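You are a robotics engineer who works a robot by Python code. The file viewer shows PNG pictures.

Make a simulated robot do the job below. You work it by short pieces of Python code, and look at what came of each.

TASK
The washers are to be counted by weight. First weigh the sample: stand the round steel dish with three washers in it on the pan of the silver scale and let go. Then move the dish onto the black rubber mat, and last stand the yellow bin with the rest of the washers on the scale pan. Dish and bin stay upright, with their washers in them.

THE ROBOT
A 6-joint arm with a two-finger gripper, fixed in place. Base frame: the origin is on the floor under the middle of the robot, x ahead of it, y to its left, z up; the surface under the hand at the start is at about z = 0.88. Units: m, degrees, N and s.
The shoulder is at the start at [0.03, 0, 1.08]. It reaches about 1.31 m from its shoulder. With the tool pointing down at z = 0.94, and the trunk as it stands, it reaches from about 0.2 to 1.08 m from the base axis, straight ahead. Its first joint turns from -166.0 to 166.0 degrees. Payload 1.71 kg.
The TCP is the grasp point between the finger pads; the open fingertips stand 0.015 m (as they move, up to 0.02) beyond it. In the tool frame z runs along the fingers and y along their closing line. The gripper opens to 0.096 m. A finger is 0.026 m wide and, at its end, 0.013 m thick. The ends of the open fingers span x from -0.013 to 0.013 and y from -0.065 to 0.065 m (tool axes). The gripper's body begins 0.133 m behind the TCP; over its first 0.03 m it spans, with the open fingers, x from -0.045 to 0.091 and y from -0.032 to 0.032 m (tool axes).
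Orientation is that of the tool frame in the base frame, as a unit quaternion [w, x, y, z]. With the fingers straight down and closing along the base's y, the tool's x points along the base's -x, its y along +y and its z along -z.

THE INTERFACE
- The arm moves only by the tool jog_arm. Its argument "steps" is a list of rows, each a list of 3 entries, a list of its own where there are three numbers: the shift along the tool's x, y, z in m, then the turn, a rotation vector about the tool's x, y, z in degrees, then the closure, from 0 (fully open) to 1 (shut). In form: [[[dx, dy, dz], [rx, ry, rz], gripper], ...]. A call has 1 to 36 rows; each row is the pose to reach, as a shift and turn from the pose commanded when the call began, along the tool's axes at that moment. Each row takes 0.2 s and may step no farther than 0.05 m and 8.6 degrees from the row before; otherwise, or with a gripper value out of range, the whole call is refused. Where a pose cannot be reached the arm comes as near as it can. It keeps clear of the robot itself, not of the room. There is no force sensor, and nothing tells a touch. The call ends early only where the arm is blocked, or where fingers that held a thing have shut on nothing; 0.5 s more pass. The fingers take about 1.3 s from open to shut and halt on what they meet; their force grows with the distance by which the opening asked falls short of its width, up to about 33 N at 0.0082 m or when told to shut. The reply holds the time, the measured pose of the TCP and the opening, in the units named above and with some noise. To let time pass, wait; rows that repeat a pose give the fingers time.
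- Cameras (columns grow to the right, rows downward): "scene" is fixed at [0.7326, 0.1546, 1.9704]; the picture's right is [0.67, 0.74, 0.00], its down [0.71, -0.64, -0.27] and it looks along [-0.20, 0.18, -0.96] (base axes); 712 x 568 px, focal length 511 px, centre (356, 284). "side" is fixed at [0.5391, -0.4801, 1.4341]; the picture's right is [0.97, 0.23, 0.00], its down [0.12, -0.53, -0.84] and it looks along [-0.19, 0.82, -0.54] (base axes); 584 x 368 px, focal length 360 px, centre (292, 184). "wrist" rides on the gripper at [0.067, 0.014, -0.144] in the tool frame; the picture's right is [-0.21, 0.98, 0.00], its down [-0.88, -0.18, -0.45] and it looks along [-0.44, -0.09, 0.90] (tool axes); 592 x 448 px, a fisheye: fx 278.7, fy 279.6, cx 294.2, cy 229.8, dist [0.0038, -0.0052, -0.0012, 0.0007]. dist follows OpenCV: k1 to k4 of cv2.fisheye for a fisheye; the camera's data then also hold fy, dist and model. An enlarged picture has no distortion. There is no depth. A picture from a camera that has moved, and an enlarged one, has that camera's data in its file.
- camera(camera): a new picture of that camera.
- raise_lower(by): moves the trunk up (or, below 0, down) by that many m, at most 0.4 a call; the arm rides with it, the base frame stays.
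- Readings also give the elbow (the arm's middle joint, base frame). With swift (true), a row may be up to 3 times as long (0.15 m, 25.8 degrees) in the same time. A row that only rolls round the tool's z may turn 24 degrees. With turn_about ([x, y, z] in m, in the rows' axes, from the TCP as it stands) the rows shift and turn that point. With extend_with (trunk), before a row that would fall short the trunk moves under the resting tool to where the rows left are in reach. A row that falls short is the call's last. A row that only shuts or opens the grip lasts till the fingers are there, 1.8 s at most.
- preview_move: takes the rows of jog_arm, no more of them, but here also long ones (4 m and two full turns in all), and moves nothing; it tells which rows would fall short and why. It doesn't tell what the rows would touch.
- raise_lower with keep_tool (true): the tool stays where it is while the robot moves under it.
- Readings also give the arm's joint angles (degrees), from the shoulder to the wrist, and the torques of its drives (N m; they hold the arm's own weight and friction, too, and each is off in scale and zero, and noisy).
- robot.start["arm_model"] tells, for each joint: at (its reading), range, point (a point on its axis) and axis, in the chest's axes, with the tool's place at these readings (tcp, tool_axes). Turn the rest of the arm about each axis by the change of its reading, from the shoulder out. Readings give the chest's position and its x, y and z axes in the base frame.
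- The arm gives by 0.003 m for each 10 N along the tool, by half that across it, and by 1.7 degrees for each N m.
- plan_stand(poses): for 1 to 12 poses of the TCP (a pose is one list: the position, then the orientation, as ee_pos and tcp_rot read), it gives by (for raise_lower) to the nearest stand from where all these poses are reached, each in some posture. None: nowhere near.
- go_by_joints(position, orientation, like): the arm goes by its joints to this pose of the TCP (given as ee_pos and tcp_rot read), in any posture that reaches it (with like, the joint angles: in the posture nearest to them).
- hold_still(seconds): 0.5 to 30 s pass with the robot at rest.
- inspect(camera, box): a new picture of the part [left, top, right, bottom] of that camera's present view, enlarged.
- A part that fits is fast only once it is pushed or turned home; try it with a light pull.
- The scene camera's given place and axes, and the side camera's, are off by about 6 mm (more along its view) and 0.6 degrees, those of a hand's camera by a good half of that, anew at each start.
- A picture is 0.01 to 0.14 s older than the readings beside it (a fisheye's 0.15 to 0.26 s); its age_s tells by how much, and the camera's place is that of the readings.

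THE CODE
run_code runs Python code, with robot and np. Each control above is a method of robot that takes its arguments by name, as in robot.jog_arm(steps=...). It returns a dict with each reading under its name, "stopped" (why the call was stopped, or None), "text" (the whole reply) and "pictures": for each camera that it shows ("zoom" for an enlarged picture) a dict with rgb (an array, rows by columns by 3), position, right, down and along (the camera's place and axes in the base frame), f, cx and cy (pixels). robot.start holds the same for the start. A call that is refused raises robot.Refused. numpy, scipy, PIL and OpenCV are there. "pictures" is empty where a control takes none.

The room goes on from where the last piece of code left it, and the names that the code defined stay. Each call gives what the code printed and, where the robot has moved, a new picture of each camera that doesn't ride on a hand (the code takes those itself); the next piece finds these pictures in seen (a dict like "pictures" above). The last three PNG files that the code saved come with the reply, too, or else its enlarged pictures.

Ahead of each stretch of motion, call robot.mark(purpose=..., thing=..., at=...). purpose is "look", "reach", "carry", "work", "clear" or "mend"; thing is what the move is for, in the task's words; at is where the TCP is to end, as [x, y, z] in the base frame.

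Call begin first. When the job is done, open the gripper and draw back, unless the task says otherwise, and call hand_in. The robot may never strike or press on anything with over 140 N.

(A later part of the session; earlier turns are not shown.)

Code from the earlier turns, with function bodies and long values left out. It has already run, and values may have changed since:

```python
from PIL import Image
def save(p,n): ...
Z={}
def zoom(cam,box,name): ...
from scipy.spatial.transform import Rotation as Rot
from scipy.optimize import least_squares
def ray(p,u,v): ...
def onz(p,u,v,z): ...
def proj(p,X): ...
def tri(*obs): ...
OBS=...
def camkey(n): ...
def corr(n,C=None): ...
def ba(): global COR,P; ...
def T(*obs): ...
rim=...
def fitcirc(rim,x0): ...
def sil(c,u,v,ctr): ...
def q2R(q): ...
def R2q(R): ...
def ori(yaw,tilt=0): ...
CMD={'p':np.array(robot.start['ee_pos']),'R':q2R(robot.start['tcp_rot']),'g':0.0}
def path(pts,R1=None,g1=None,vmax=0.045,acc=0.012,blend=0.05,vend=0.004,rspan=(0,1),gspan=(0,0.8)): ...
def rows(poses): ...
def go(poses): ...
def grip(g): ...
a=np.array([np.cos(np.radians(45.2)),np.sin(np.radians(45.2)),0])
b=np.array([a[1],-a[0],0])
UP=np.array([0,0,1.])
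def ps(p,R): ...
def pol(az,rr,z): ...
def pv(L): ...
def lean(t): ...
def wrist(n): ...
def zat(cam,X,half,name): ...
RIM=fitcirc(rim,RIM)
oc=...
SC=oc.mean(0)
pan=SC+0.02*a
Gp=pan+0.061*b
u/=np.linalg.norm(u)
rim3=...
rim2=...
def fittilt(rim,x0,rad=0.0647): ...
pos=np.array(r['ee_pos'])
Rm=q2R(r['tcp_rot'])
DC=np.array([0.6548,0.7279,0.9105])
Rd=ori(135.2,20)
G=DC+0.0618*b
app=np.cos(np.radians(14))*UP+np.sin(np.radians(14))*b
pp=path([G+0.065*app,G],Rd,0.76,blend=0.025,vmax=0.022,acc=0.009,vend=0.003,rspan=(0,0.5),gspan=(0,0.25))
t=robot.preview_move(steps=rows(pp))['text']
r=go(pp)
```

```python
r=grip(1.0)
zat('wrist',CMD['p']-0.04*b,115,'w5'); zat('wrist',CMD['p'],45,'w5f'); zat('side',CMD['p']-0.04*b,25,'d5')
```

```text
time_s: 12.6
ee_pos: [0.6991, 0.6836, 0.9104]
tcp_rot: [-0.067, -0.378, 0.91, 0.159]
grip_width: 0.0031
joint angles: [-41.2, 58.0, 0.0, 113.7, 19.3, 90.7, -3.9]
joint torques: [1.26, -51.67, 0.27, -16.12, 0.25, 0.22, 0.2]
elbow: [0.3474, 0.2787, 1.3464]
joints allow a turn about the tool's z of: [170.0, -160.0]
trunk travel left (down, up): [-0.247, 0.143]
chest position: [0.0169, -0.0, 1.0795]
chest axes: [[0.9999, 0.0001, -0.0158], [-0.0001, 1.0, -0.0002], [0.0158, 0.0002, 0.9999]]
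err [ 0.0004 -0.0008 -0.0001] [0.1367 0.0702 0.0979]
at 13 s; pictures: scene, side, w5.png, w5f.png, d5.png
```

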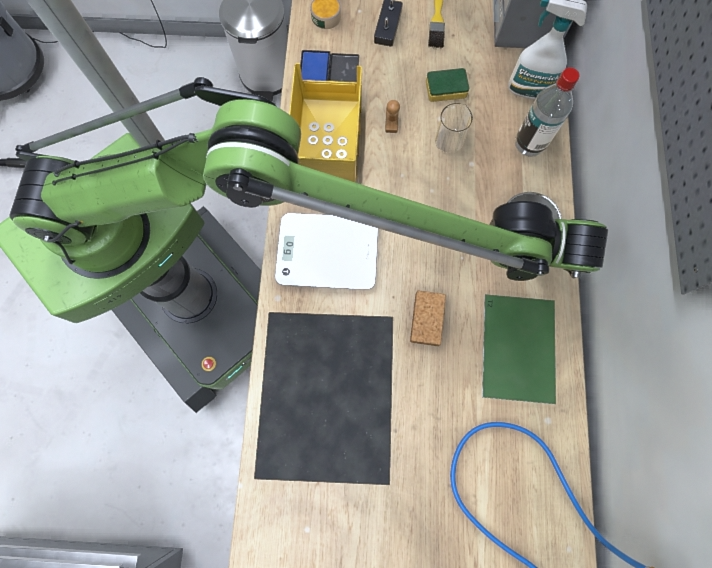

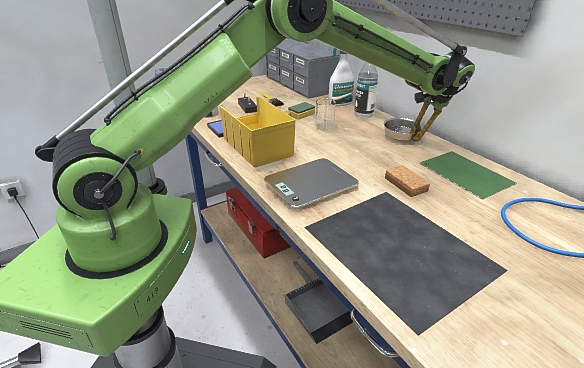

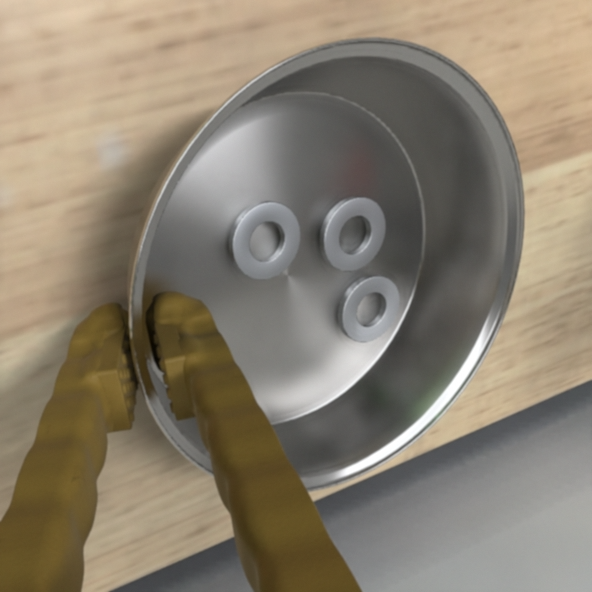

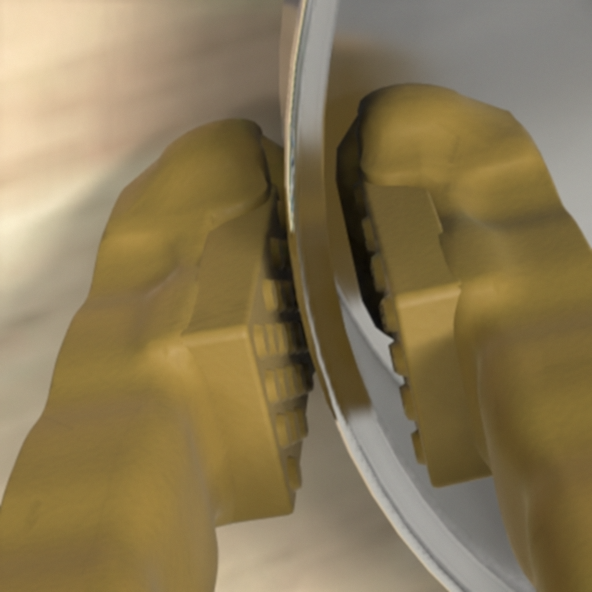

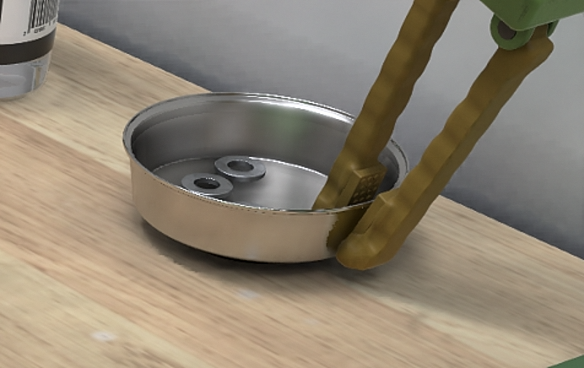

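```python
Gp=pan+0.0618*b; Gp[2]=G[2]+0.0172
robot.mark(purpose='carry',thing='round steel dish',at=Gp.tolist())
r=go(path([G+0.015*UP],vmax=0.006,acc=0.004,vend=0.003))
zat('wrist',CMD['p']-0.04*b,115,'w6'); zat('wrist',CMD['p'],45,'w6f'); zat('side',CMD['p']-0.04*b,25,'d6')
```

```text
time_s: 13.8
ee_pos: [0.699, 0.6836, 0.9257]
tcp_rot: [-0.068, -0.379, 0.909, 0.159]
grip_width: 0.0031
joint angles: [-41.2, 57.1, 0.0, 112.4, 19.1, 90.8, -4.0]
joint torques: [-0.03, -52.37, -0.38, -18.54, 1.4, -0.03, 0.16]
elbow: [0.3453, 0.2744, 1.3474]
joints allow a turn about the tool's z of: [170.0, -160.0]
trunk travel left (down, up): [-0.247, 0.143]
chest position: [0.0171, -0.0, 1.0795]
chest axes: [[0.9999, 0.0, -0.0159], [0.0, 1.0, -0.0003], [0.0159, 0.0003, 0.9999]]
err [ 0.0003 -0.0008  0.0002] [ 0.0827  0.2005 -0.0312]
at 14 s; pictures: scene, side, w6.png, w6f.png, d6.png
```

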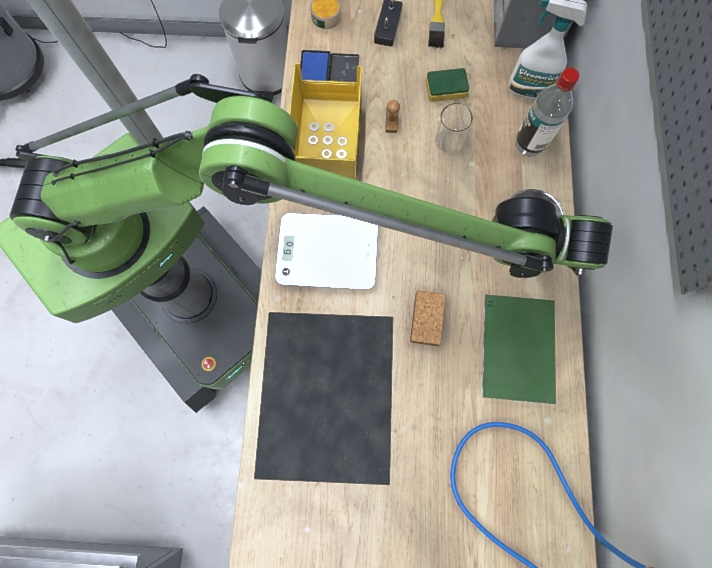

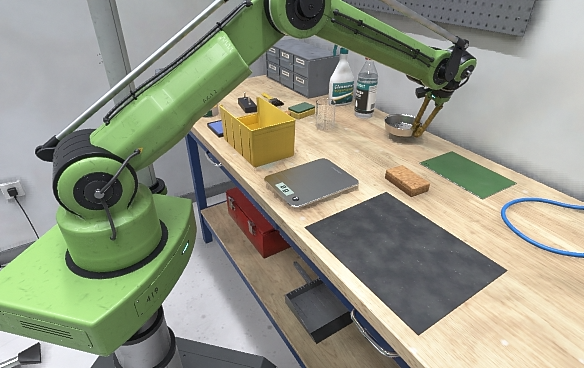

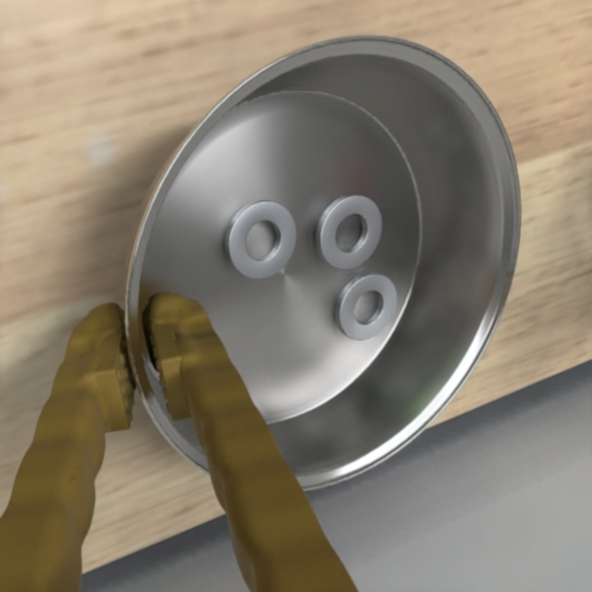

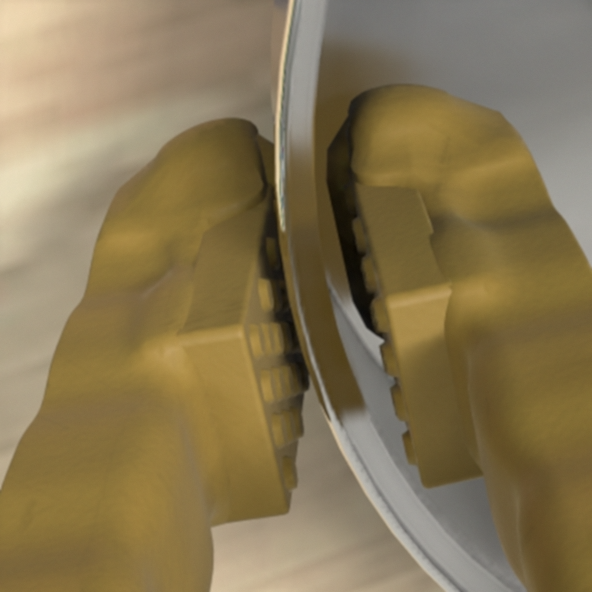

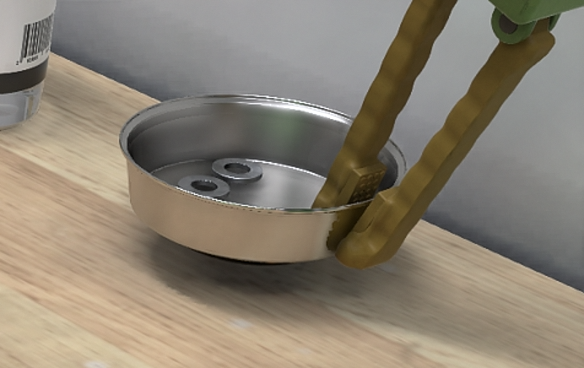

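```python
pp=path([G+0.045*UP,Gp+0.03*UP,Gp+0.010*UP],vmax=0.032,acc=0.007,vend=0.003,blend=0.04)
t=robot.preview_move(steps=rows(pp+[(Gp,Rd,1)]))['text']; print(len(pp),t); assert t.startswith('every')
r=go(pp)
zat('wrist',CMD['p']-0.04*b,135,'w7'); zat('side',pan,38,'d7'); zat('scene',pan,55,'s7')
```

```text
20 every row is in reach
time_s: 18.2
ee_pos: [0.4598, 0.3203, 0.9383]
tcp_rot: [-0.068, -0.378, 0.909, 0.161]
grip_width: 0.0031
joint angles: [-28.7, 19.1, 0.0, 143.0, 18.8, 95.0, -15.7]
joint torques: [-0.28, -27.02, 0.13, -13.07, 1.26, 0.2, 0.25]
elbow: [0.1707, 0.0764, 1.5536]
joints allow a turn about the tool's z of: [180.0, -150.0]
trunk travel left (down, up): [-0.247, 0.143]
chest position: [0.017, -0.0001, 1.0795]
chest axes: [[0.9999, 0.0, -0.0159], [0.0, 1.0, -0.0002], [0.0159, 0.0002, 0.9999]]
err [-0.0014 -0.0004  0.0006] [-0.1334  0.0954  0.0577]
at 18 s; pictures: scene, side, w7.png, d7.png, s7.png
```

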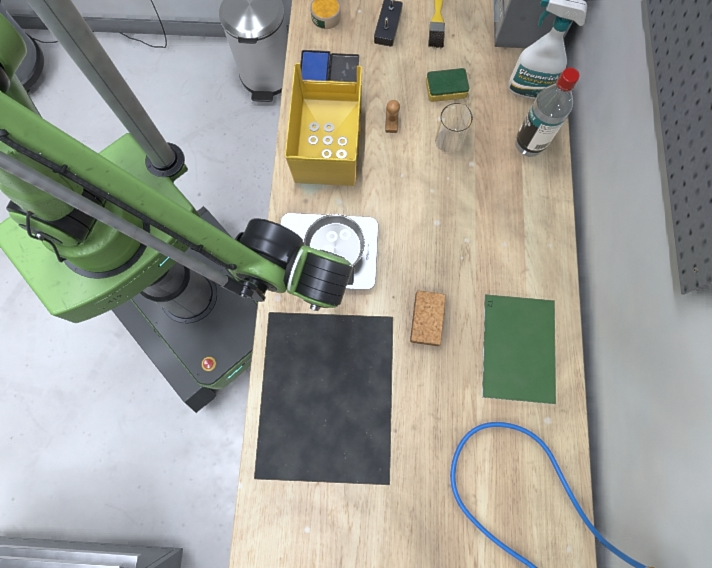

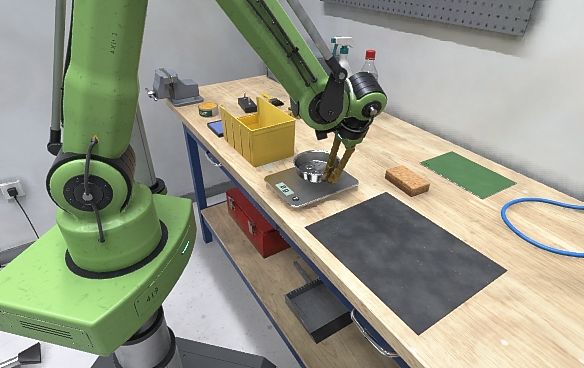

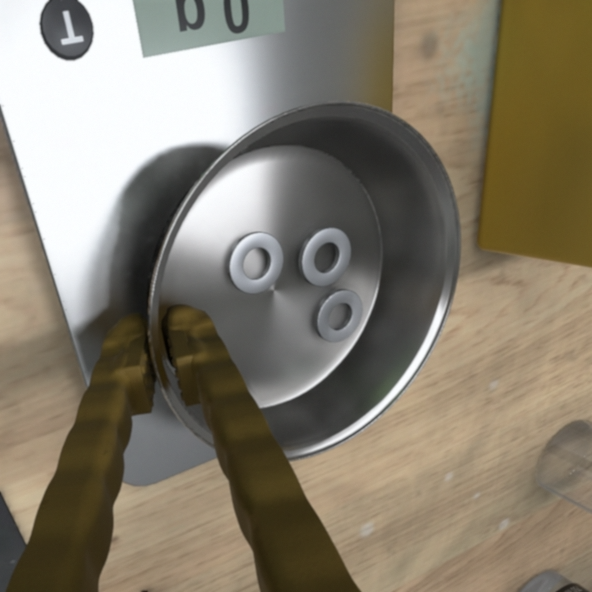

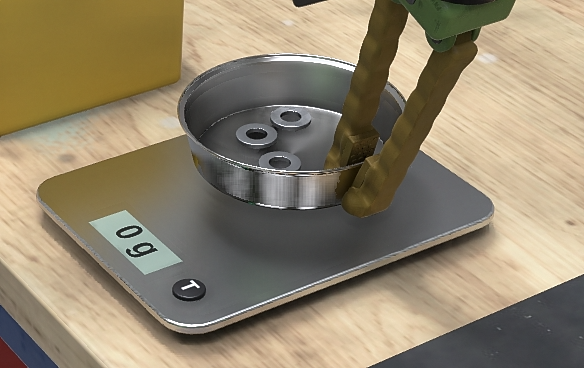

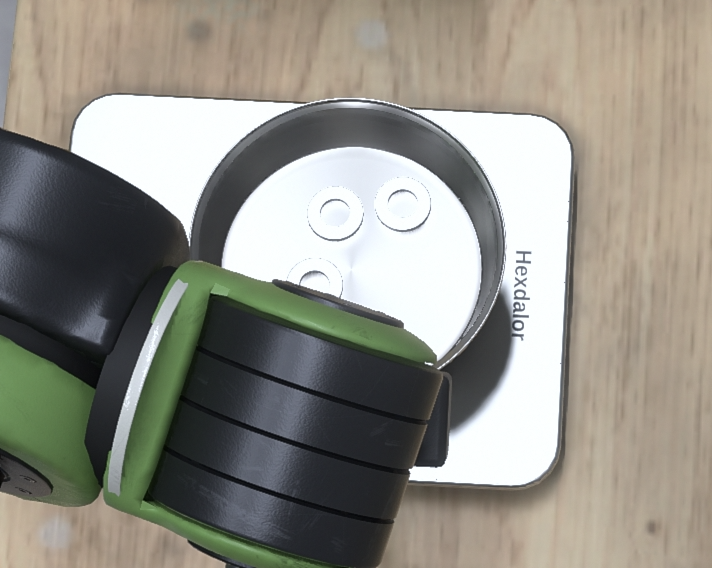

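```python
print(proj(corr('w7'),[P['T'],P['d2'],P['d3']]))
OBS.pop('dc')
OBS['T'].append(('w7',66,26)); OBS['d2'].append(('w7',285,32)); OBS['d3'].append(('w7',143,58))
OBS['x1']=[('w7',326,256),('s7',335,212),('d7',257,133)]; OBS['x2']=[('w7',340,315),('s7',403,203),('d7',291,116)]
ba()
print('scale over table',P['d2'][2]-P['spot'][2],'over mat',P['d2'][2]-P['m1'][2])
r=go(path([Gp+0.0003*UP],vmax=0.005,acc=0.005,vend=0.002))
zat('side',pan,38,'d8')
```

```text
[[ 67.3882  34.804 ]
 [280.7623  36.7857]
 [142.0035  65.0033]]
cost 19.75049778518272 170 max 2.2877576052122426
scene [-0.0039  0.0014  0.0054] [-0.2062 -0.5178 -0.1604]
side [-0.0045  0.0006 -0.0023] [-0.3764  0.2951  0.0531]
wrist [-0.0018  0.0016 -0.0068] [-0.2039  0.1247  0.0682]
binBL [0.2197 0.4004 1.0038]
binBR [0.3227 0.5031 1.0038]
binFR [0.1584 0.6661 1.004 ]
T [0.3808 0.2472 0.9018]
d1 [0.3121 0.2996 0.8994]
d2 [0.329  0.3165 0.8993]
d3 [0.3714 0.2742 0.8992]
d4 [0.3543 0.2572 0.8992]
wa1 [0.6288 0.7416 0.8981]
wa2 [0.6656 0.7507 0.8978]
wa3 [0.6531 0.7128 0.8973]
m1 [0.4206 0.1634 0.8837]
m2 [0.6073 0.3571 0.8835]
m3 [0.852  0.1212 0.8837]
m4 [ 0.6643 -0.0724  0.8839]
g1 [0.7046 0.5395 0.8842]
g2 [0.8146 0.6422 0.8843]
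g3 [0.9648 0.4812 0.8844]
g4 [0.8548 0.3791 0.8845]
spot [0.6527 0.6556 0.8815]
x1 [0.3931 0.3714 0.9265]
x2 [0.4091 0.3955 0.9266]
scale over table 0.017787412701186556 over mat 0.015651119499956234
time_s: 19.2
ee_pos: [0.4606, 0.3204, 0.9303]
tcp_rot: [-0.068, -0.378, 0.909, 0.161]
grip_width: 0.0031
joint angles: [-28.7, 20.2, 0.0, 144.4, 18.8, 95.0, -15.7]
joint torques: [0.17, -27.42, 0.08, -12.54, 1.19, 0.2, 0.27]
elbow: [0.1793, 0.0831, 1.548]
joints allow a turn about the tool's z of: [180.0, -150.0]
trunk travel left (down, up): [-0.247, 0.143]
chest position: [0.017, -0.0, 1.0795]
chest axes: [[0.9999, 0.0, -0.0159], [0.0, 1.0, -0.0002], [0.0159, 0.0002, 0.9999]]
err [-0.0006 -0.0003  0.0023] [-0.1334  0.0954  0.0577]
at 19 s; pictures: scene, side, d8.png
```

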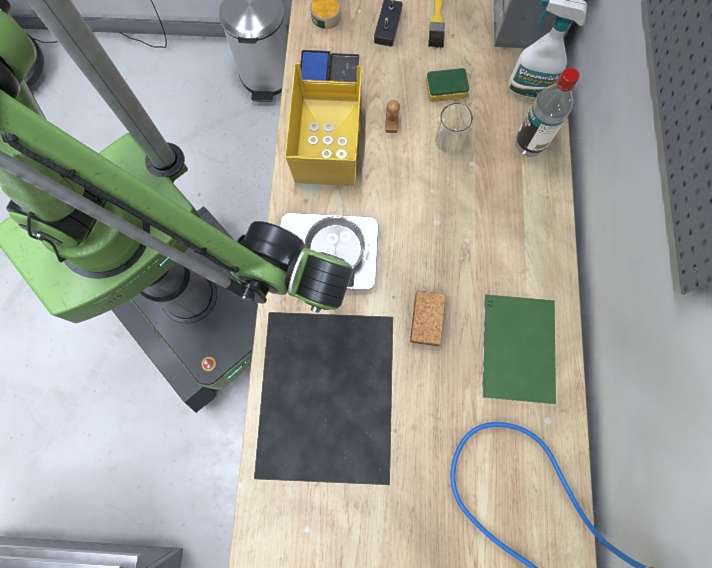

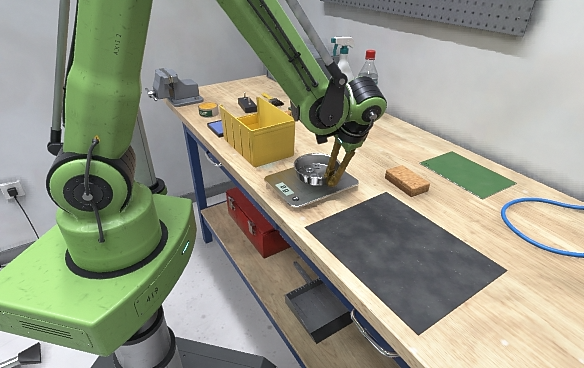

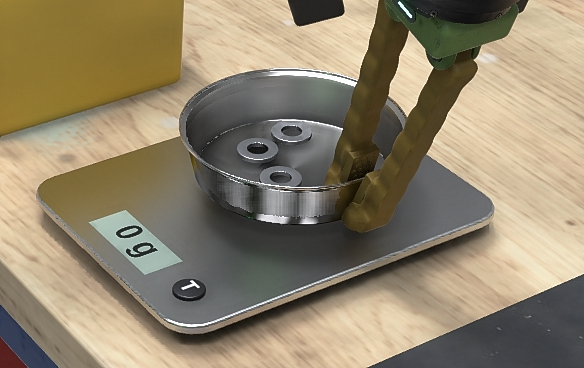

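```python
Gp2=CMD['p']-0.002*UP
r=go([(Gp2,Rd,1.0)])
zat('side',pan,38,'d9')
```

```text
time_s: 19.6
ee_pos: [0.4605, 0.3202, 0.9302]
tcp_rot: [-0.068, -0.378, 0.909, 0.161]
grip_width: 0.0026
joint angles: [-28.6, 20.3, 0.0, 144.4, 19.0, 95.0, -15.7]
joint torques: [0.43, -27.96, -0.3, -9.94, 0.65, 0.51, 0.21]
elbow: [0.1811, 0.0825, 1.5478]
joints allow a turn about the tool's z of: [180.0, -150.0]
trunk travel left (down, up): [-0.247, 0.143]
chest position: [0.0168, -0.0002, 1.0796]
chest axes: [[0.9999, 0.0, -0.0156], [0.0, 1.0, 0.0], [0.0156, 0.0, 0.9999]]
err [-0.0007 -0.0005  0.0042] [-0.1334  0.0954  0.0577]
at 20 s; pictures: scene, side, d9.png
```

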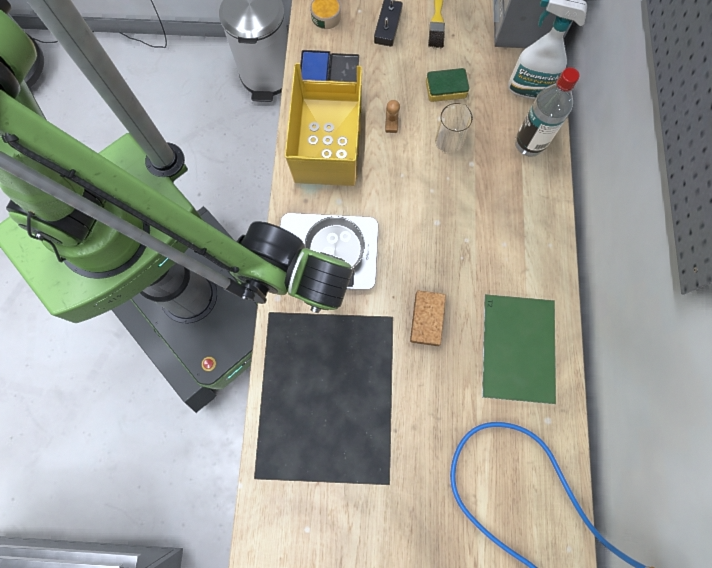

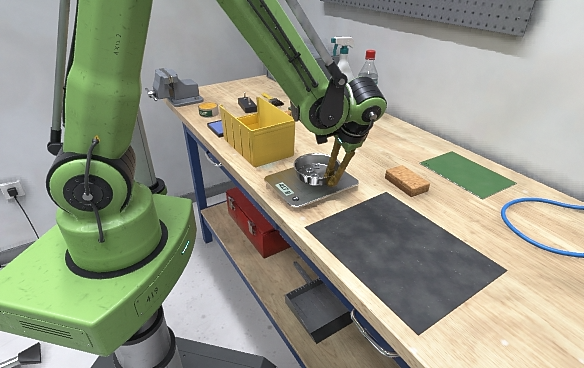

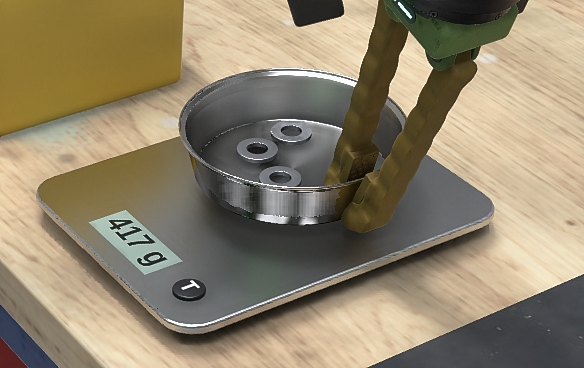

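```python
Gp=CMD['p'].copy(); Gp[2]=0.9302
up1=Gp+0.06*app
robot.mark(purpose='clear',thing='round steel dish',at=up1.tolist())
p0=CMD['p'].copy(); CMD['p']=Gp; CMD['g']=0.76; pp=path([up1],acc=0.012); CMD['p']=p0; CMD['g']=1.0
r=go([(Gp,Rd,1.0),(Gp,Rd,0.76)]+pp)
robot.hold_still(seconds=2.0)
zat('wrist',pan+0.02*UP,125,'w10'); zat('side',pan,38,'d10'); zat('scene',pan,55,'s10')
```

```text
time_s: 21.7
ee_pos: [0.4704, 0.3108, 0.9885]
tcp_rot: [-0.068, -0.377, 0.91, 0.158]
grip_width: 0.0227
joint angles: [-27.4, 14.2, 0.0, 135.7, 18.5, 95.4, -16.9]
joint torques: [-0.27, -24.86, -0.77, -13.5, 0.88, -0.09, 0.27]
elbow: [0.1391, 0.0566, 1.5637]
joints allow a turn about the tool's z of: [190.0, -150.0]
trunk travel left (down, up): [-0.247, 0.143]
chest position: [0.0168, -0.0003, 1.0795]
chest axes: [[0.9999, 0.0, -0.0156], [0.0, 1.0, 0.0], [0.0156, 0.0, 0.9999]]
err [-0.0011  0.0003  0.0001] [0.1899 0.1994 0.2282]
at 24 s; pictures: scene, side, w10.png, d10.png, s10.png
```

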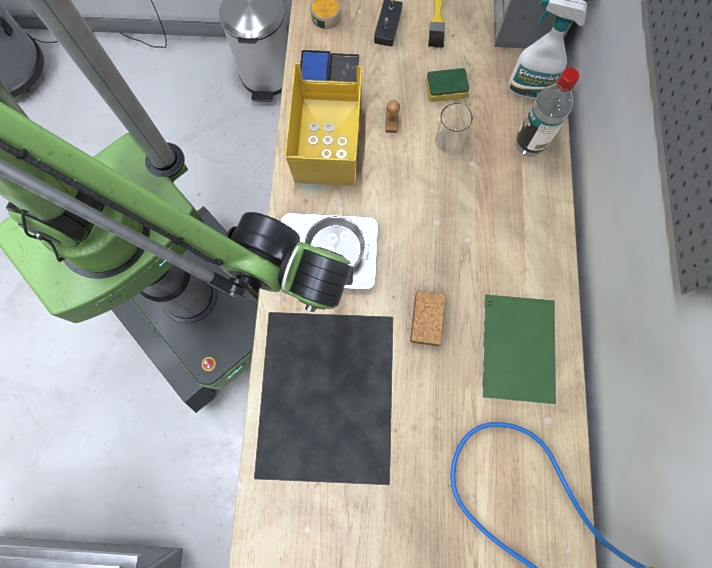

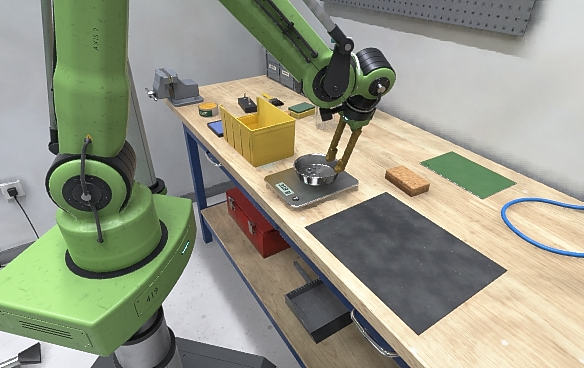

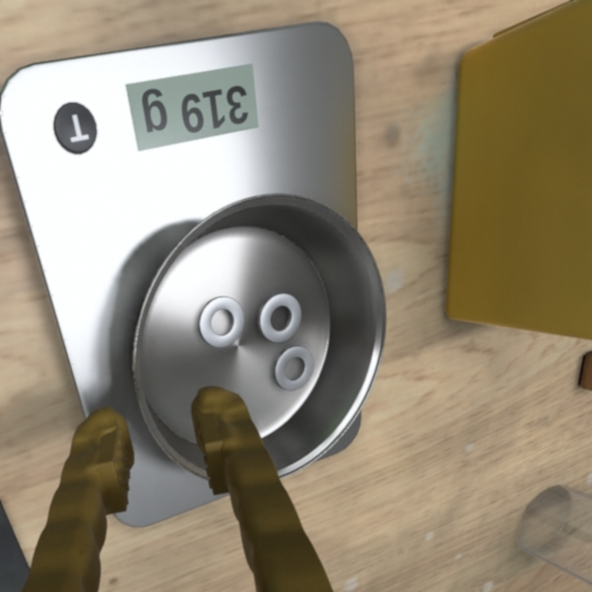

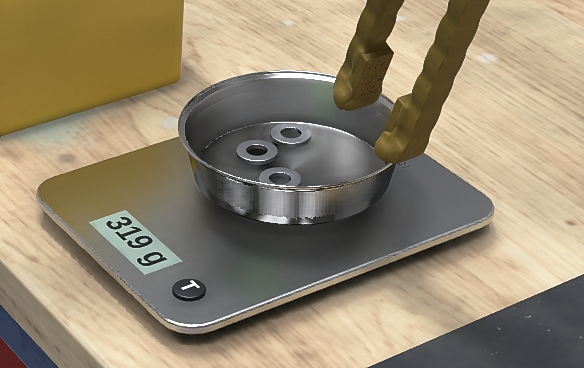

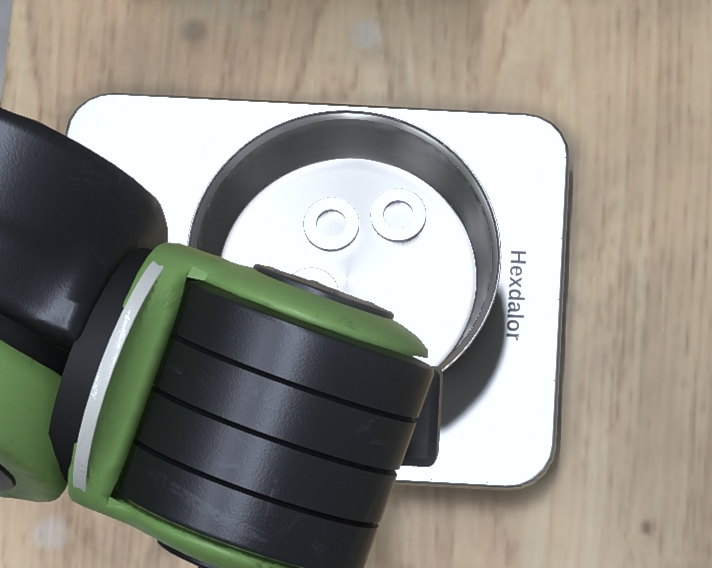

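```python
zat('side',pan,38,'d10b')
Gp[2]=0.9297
robot.mark(purpose='reach',thing='round steel dish',at=Gp.tolist())
r=go(path([Gp],vmax=0.022,acc=0.011,vend=0.003)+[(Gp,Rd,1.0)])
zat('wrist',CMD['p']-0.04*b,115,'w11'); zat('side',pan,38,'d11')
```

```text
time_s: 26.0
ee_pos: [0.4606, 0.3194, 0.931]
tcp_rot: [-0.067, -0.376, 0.91, 0.158]
grip_width: 0.0031
joint angles: [-28.8, 19.8, 0.0, 144.1, 18.5, 94.9, -15.5]
joint torques: [-0.61, -28.03, 0.12, -12.55, 0.88, 0.04, 0.13]
elbow: [0.1811, 0.08, 1.5512]
joints allow a turn about the tool's z of: [180.0, -150.0]
trunk travel left (down, up): [-0.247, 0.143]
chest position: [0.0168, -0.0002, 1.0795]
chest axes: [[0.9999, 0.0, -0.0157], [0.0, 1.0, -0.0001], [0.0157, 0.0001, 0.9999]]
err [-0.0006 -0.0013  0.0013] [0.2258 0.0769 0.3141]
at 26 s; pictures: scene, side, d10b.png, w11.png, d11.png
```

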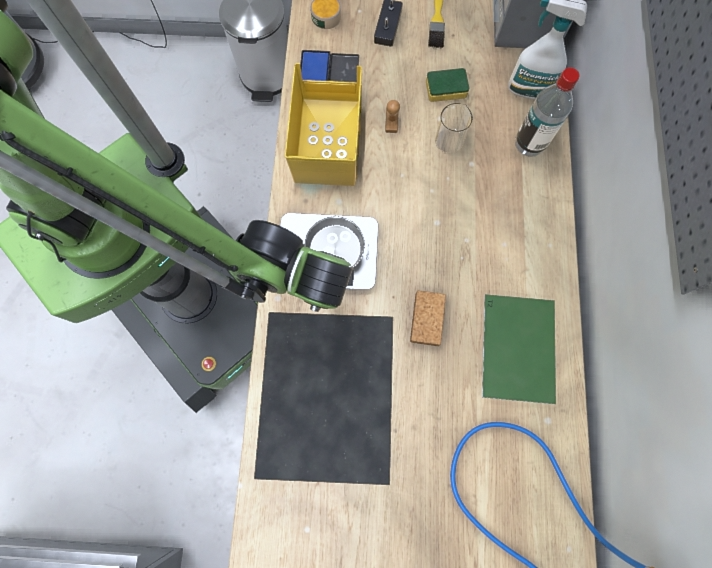

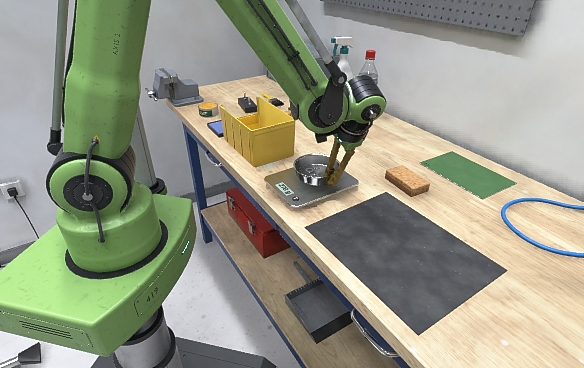

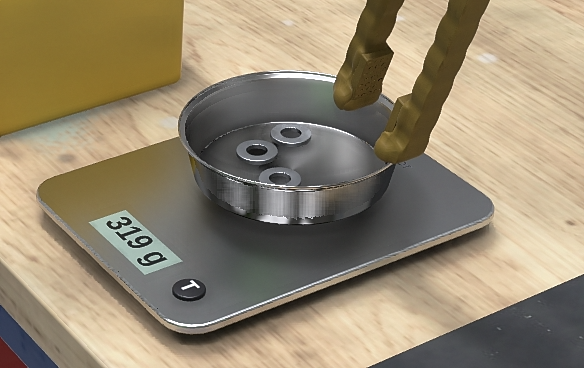

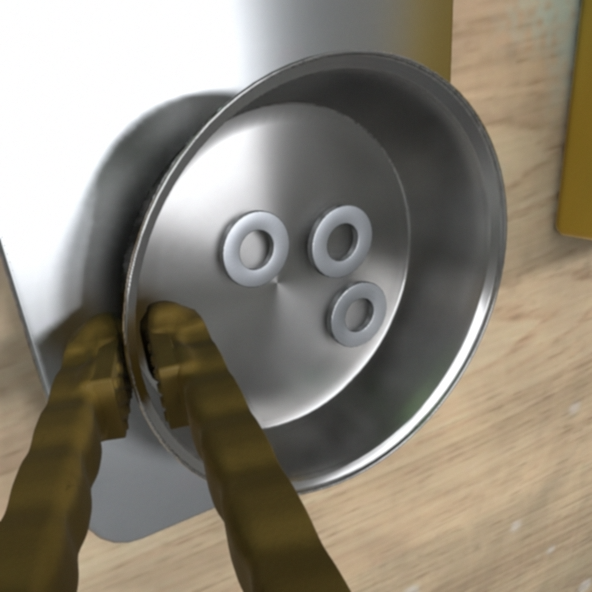

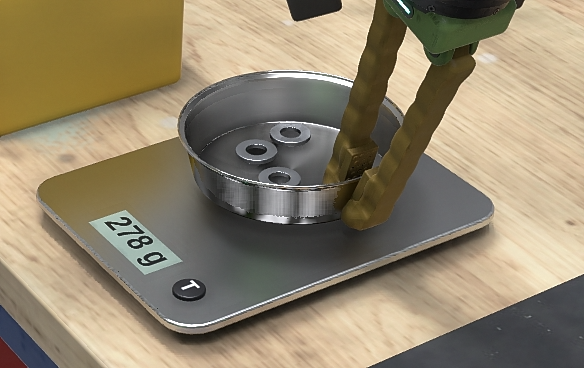

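```python
matc=(P['m1']+P['m2']+P['m3']+P['m4'])/4
Gm=matc-0.02*b+0.0618*b; Gm[2]=0.9135
robot.mark(purpose='carry',thing='round steel dish',at=Gm.tolist())
r=go(path([Gp+0.016*UP],vmax=0.006,acc=0.004,vend=0.003))
zat('wrist',CMD['p']-0.04*b,115,'w12'); zat('wrist',CMD['p'],45,'w12f'); zat('side',pan,38,'d12')
```

```text
time_s: 27.3
ee_pos: [0.4599, 0.3197, 0.9475]
tcp_rot: [-0.065, -0.378, 0.91, 0.16]
grip_width: 0.0026
joint angles: [-28.7, 17.9, 0.0, 141.9, 18.7, 94.6, -15.8]
joint torques: [0.13, -25.96, 0.46, -13.91, 1.37, -0.1, 0.17]
elbow: [0.1633, 0.0746, 1.5554]
joints allow a turn about the tool's z of: [180.0, -150.0]
trunk travel left (down, up): [-0.247, 0.143]
chest position: [0.0169, -0.0002, 1.0795]
chest axes: [[0.9999, 0.0, -0.0157], [0.0, 1.0, -0.0001], [0.0157, 0.0001, 0.9999]]
err [-0.0013 -0.001   0.0018] [ 0.1192 -0.1814  0.0535]
at 27 s; pictures: scene, side, w12.png, w12f.png, d12.png
```

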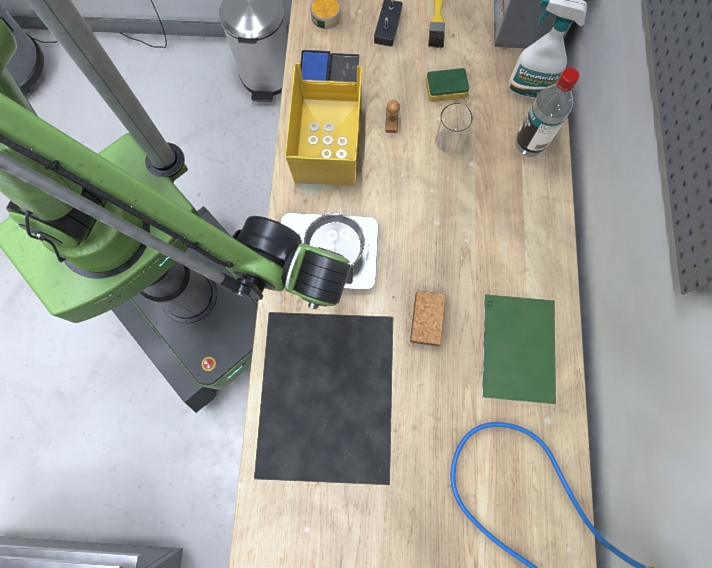

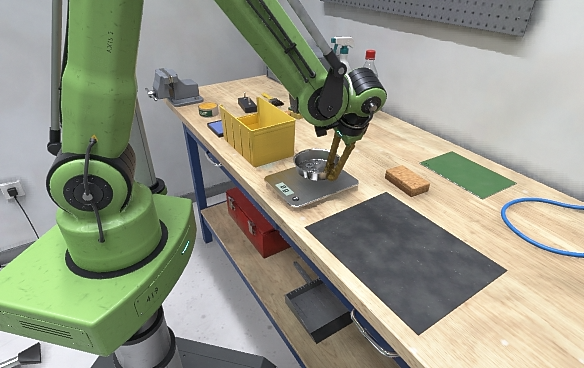

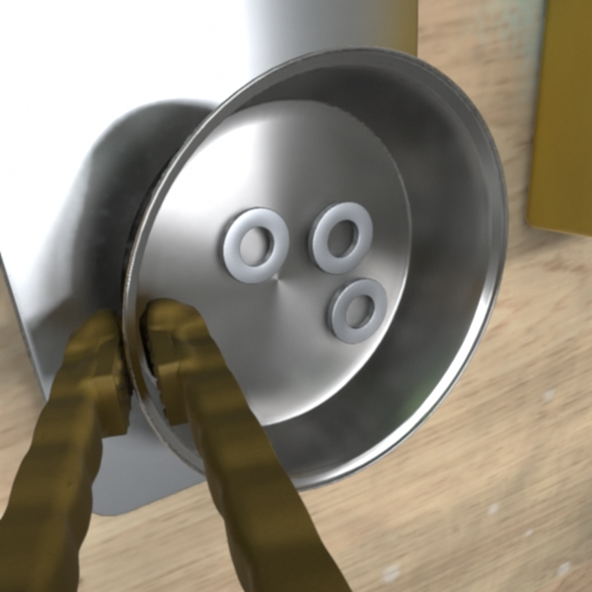

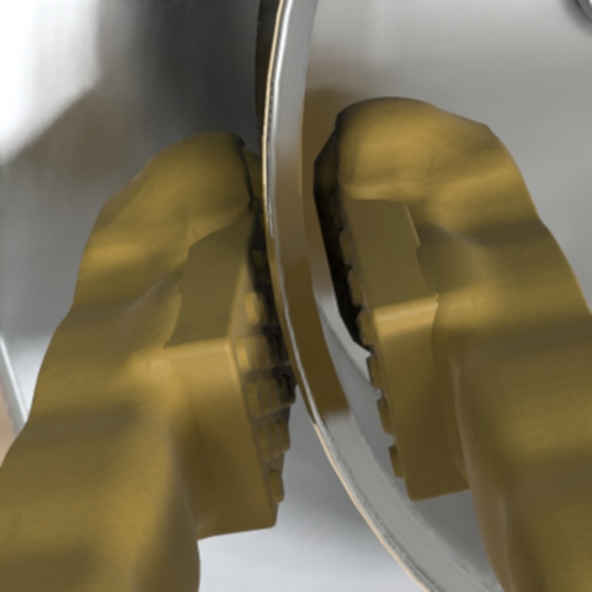

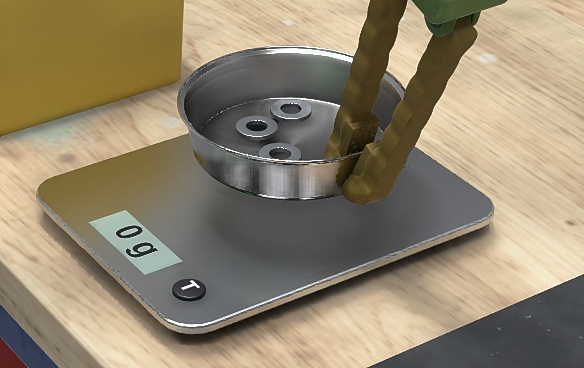

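```python
Gm[2]=0.9128
pp=path([Gm+0.03*UP,Gm],vmax=0.032,acc=0.007,vend=0.002,blend=0.04)
t=robot.preview_move(steps=rows(pp))['text']; print(len(pp),t); assert t.startswith('every')
r=go(pp)
zat('wrist',CMD['p']-0.04*b,115,'w13'); zat('side',CMD['p']-0.05*b,38,'d13'); zoom('scene',[260,50,400,200],'s_bin2')
```

```text
15 every row is in reach
time_s: 30.7
ee_pos: [0.6648, 0.1115, 0.915]
tcp_rot: [-0.068, -0.377, 0.909, 0.163]
grip_width: 0.0026
joint angles: [-4.2, 32.4, 0.0, 137.3, 15.5, 102.2, -39.3]
joint torques: [-0.34, -35.51, 0.41, -11.43, 0.46, 0.4, 0.28]
elbow: [0.2986, 0.0218, 1.4997]
joints allow a turn about the tool's z of: [210.0, -130.0]
trunk travel left (down, up): [-0.247, 0.143]
chest position: [0.0168, -0.0002, 1.0796]
chest axes: [[0.9999, 0.0, -0.0157], [0.0, 1.0, 0.0], [0.0157, 0.0, 0.9999]]
err [-0.0009 -0.0013  0.0022] [-0.3494 -0.0098  0.1466]
s_bin2 (568, 712, 3) {'position': array([0.7326, 0.1546, 1.9704]), 'right': array([0.6698, 0.7425, 0.    ]), 'down': array([ 0.7145, -0.6446, -0.2719]), 'along': array([-0.2019,  0.1821, -0.9623]), 'f': 1934.5, 'cx': 454.5, 'cy': 886.1, 'age_s': 0.066}
at 31 s; pictures: scene, side, w13.png, d13.png, s_bin2.png
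```

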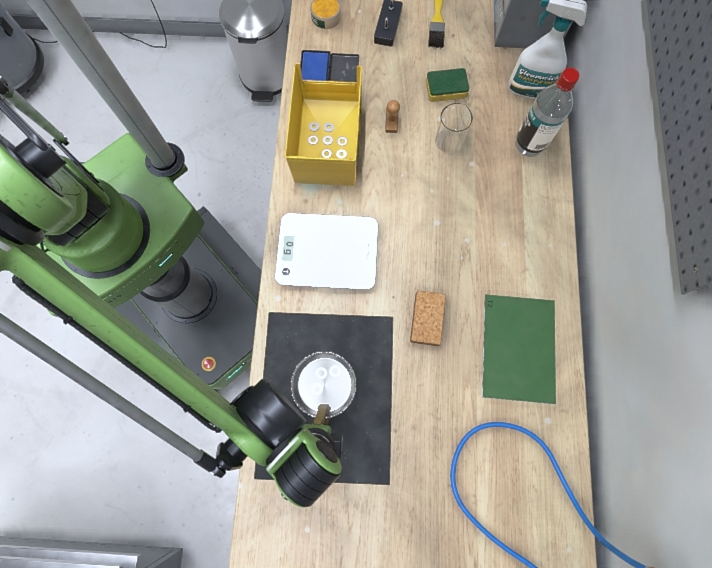

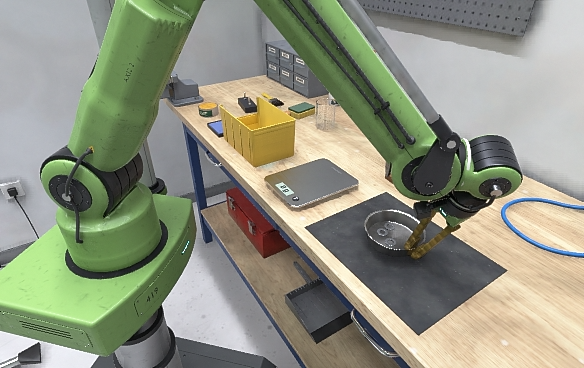

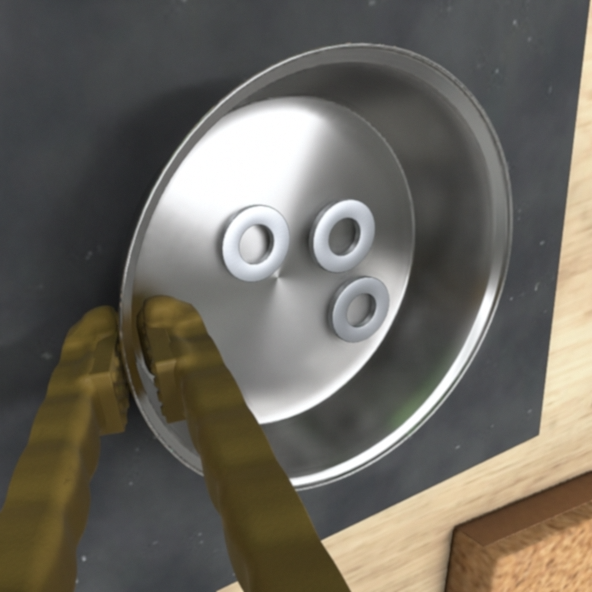

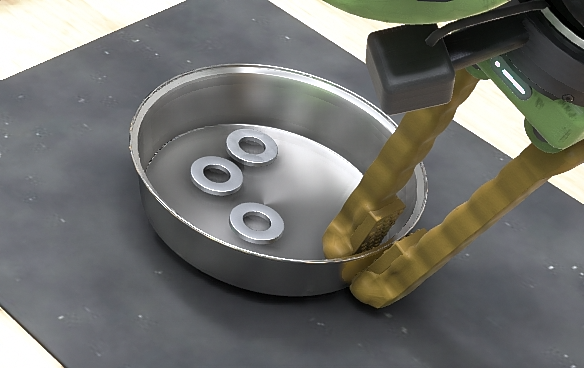

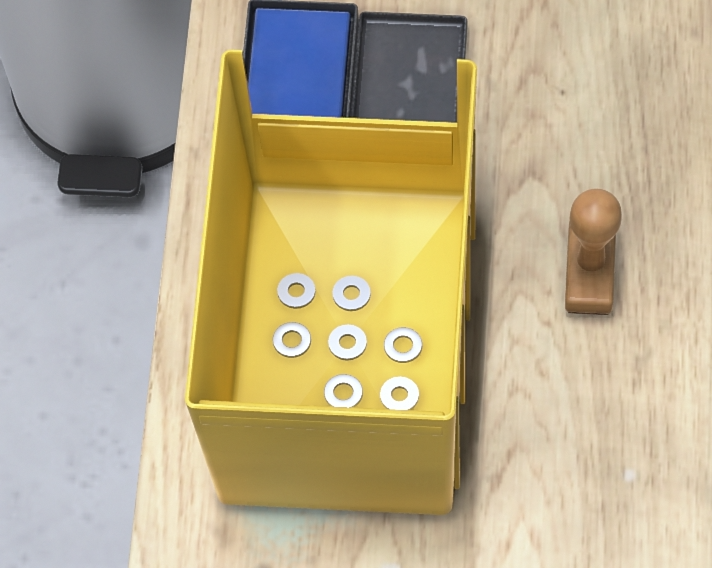

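```python
OBS['binFL']=[('s_bin2',223,51),('d_bin',148,83)]
OBS['T'].append(('w10',74,127)); OBS['d1'].append(('w10',253,64)); OBS['d2'].append(('w10',258,127)); OBS['d3'].append(('w10',138,151)); OBS['d4'].append(('w10',125,84))
OBS['m2'].append(('w13',539,435))
ba()
for n in ['binBL','binBR','binFL','binFR']: print(n,P[n]@a,P[n]@b,P[n][2])
Lm=(P['binBL']+P['binFL'])/2; Rm_=(P['binBR']+P['binFR'])/2
oc=np.array([onz(corr('s_scale'),*uv,P['d2'][2]) for uv in [(140,74),(600,97),(643,145),(627,460),(575,506),(105,481),(59,435),(92,115)]]); SC=oc.mean(0); pan=SC+0.02*a; print(pan,(oc@a).max(),P['d2']@a,P['T']@a)
for side,M in [(-1,Lm),(1,Rm_)]:
  for tb in ([0,10] if side<0 else [0,-6]):
    for z in [0.975,0.965,0.955]:
        R=Rot.from_rotvec(np.radians(tb)*a)*ori(45.2,-8*side); B=M+0.004*b; B[2]=z; Q=pan+side*0.072*a; Q[2]=z+0.02
        Bu=B.copy(); Bu[2]=1.04; Qu=Q.copy(); Qu[2]=1.07
        via=pol(36,0.46,1.04) if side<0 else pol(40,0.70,1.04)
        print(side,tb,z,pv([(Gm+0.07*UP,Rd),(via,R),(Bu,R),(B,R),(B+0.04*UP,R),(Q+0.02*UP,R),(Q,R),(Qu,R)])[:125])
```

```text
cost 23.32867313621216 186 max 2.1792411766089725
scene [-0.004  -0.0004  0.0042] [-0.3109 -0.5299 -0.1622]
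side [-0.0039 -0.0004 -0.0042] [-0.4172  0.2611  0.0401]
wrist [-0.0019  0.0012 -0.0072] [-0.3165  0.0739  0.0217]
binBL [0.2197 0.4    1.0045]
binBR [0.3227 0.5026 1.0045]
binFR [0.1585 0.6652 1.0046]
T [0.3811 0.2466 0.9025]
d1 [0.3122 0.2991 0.9002]
d2 [0.3292 0.3159 0.9001]
d3 [0.3716 0.2736 0.8999]
d4 [0.3544 0.2565 0.9   ]
wa1 [0.629  0.7411 0.8987]
wa2 [0.6657 0.7502 0.8984]
wa3 [0.6533 0.7123 0.8978]
m1 [0.4208 0.1627 0.8849]
m2 [0.6077 0.3566 0.8849]
m3 [0.8525 0.1205 0.8849]
m4 [ 0.6648 -0.0733  0.8852]
g1 [0.7049 0.5389 0.8852]
g2 [0.8148 0.6416 0.8853]
g3 [0.9652 0.4808 0.8854]
g4 [0.8553 0.3785 0.8855]
spot [0.6529 0.6552 0.8822]
x1 [0.3933 0.3708 0.9271]
x2 [0.4093 0.3949 0.9272]
binFL [0.0565 0.5611 1.0055]
binBL 0.43866978691390873 -0.12597445712635816 1.0044528007373208
binBR 0.5840531475067132 -0.125187631447716 1.0044886305597767
binFL 0.43792491761314994 -0.3552701822547887 1.0055151767107184
binFR 0.5837058807865261 -0.35621899891243813 1.004637371642443
[0.4172 0.361  0.9001] 0.6394977721346556 0.45610248354033944 0.4435325833361125
-1 0 0.975 every row is in reach
-1 0 0.965 every row is in reach
-1 0 0.955 would fall short: row 4 (row 4: the arm would meet the robot's body; short by 0.005 m and 0.0 degrees; another posture of the
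-1 10 0.975 every row is in reach
-1 10 0.965 every row is in reach
-1 10 0.955 every row is in reach
1 0 0.975 would fall short: row 3, 8 (row 3: the arm would meet the robot's body; short by 0.048 m and 0.0 degrees; the last pose is in
1 0 0.965 would fall short: row 3, 8 (row 3: the arm would meet the robot's body; short by 0.048 m and 0.0 degrees; the last pose is in
1 0 0.955 would fall short: row 3, 8 (row 3: the arm would meet the robot's body; short by 0.048 m and 0.0 degrees; the last pose is in
1 -6 0.975 would fall short: row 8 (row 8: the arm would meet the robot's body; short by 0.019 m and 0.0 degrees; the last pose is in re
1 -6 0.965 would fall short: row 8 (row 8: the arm would meet the robot's body; short by 0.018 m and 0.0 degrees; the last pose is in re
1 -6 0.955 would fall short: row 8 (row 8: the arm would meet the robot's body; short by 0.019 m and 0.0 degrees; the last pose is in re
at 31 s; pictures: scene, side
```

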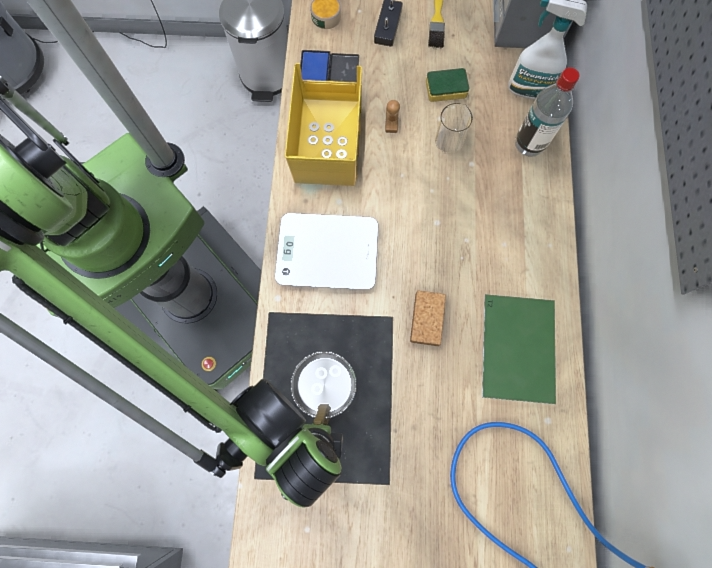

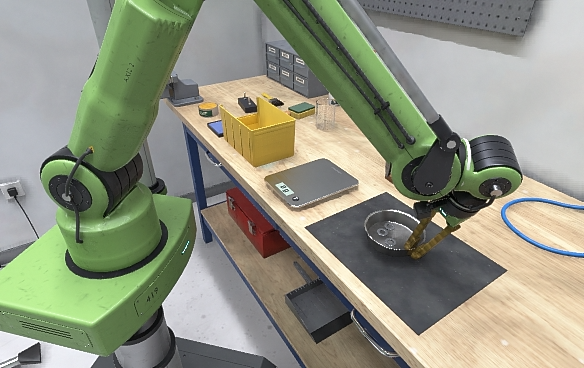

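```python
Rbin=Rot.from_rotvec(np.radians(6)*a)*ori(45.2,7)
B=Lm+0.004*b+0.001*a; B[2]=0.968
Bu=B+0.008*b; Bu[2]=1.042
up2=Gm+0.055*app
p0=CMD['p'].copy(); Gm2=p0+0.001*UP
CMD.update(p=Gm2,g=0.76); p1=path([up2],acc=0.014,vend=0.012)
CMD.update(p=up2); p2=path([up2+0.035*UP-0.03*b,pol(40,0.47,1.065),Bu+0.025*UP+0.01*b,Bu],Rbin,0.62,blend=0.06,rspan=(0.03,0.85))
CMD.update(p=p0,g=1.0)
t=robot.preview_move(steps=rows(p1+p2+[(B,Rbin,0.62)]))['text']; print(len(p1),len(p2),t); assert t.startswith('every')
robot.mark(purpose='clear',thing='round steel dish',at=up2.tolist())
r=go([(Gm2,Rd,1.0),(Gm2,Rd,0.76)]+p1)
assert not r['stopped']
robot.mark(purpose='reach',thing='yellow bin',at=B.tolist())
r=go(p2)
zat('wrist',B+0.03*a,190,'w14'); zat('side',B+0.05*a,45,'d14'); zat('scene',matc,60,'s14')
```

```text
4 20 every row is in reach
time_s: 32.8
ee_pos: [0.6734, 0.1017, 0.9662]
tcp_rot: [-0.067, -0.377, 0.91, 0.161]
grip_width: 0.0228
joint angles: [-3.5, 28.6, 0.0, 131.1, 15.1, 102.2, -40.0]
joint torques: [-0.19, -34.78, -0.16, -14.71, 0.74, 0.16, 0.14]
elbow: [0.2706, 0.013, 1.5198]
joints allow a turn about the tool's z of: [210.0, -130.0]
trunk travel left (down, up): [-0.247, 0.143]
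chest position: [0.017, -0.0002, 1.0795]
chest axes: [[0.9999, 0.0, -0.0159], [0.0, 1.0, -0.0001], [0.0159, 0.0001, 0.9999]]
err [-0.0017 -0.0018  0.    ] [-0.0792 -0.0348  0.1868]
time_s: 37.2
ee_pos: [0.1469, 0.4729, 1.0436]
tcp_rot: [-0.024, 0.382, 0.921, 0.077]
grip_width: 0.036
joint angles: [-77.9, -2.2, 0.0, 128.2, 0.2, 80.7, 122.8]
joint torques: [-0.21, -17.09, 0.12, -15.12, 0.53, -0.22, 0.15]
elbow: [0.026, -0.0184, 1.5787]
joints allow a turn about the tool's z of: [50.0, -290.0]
trunk travel left (down, up): [-0.247, 0.143]
chest position: [0.0166, -0.0, 1.0795]
chest axes: [[0.9999, 0.0, -0.0155], [0.0, 1.0, -0.0003], [0.0155, 0.0003, 0.9999]]
err [-0.0004  0.0001  0.0016] [-0.1155 -0.0753 -0.1239]
at 37 s; pictures: scene, side, w14.png, d14.png, s14.png
```

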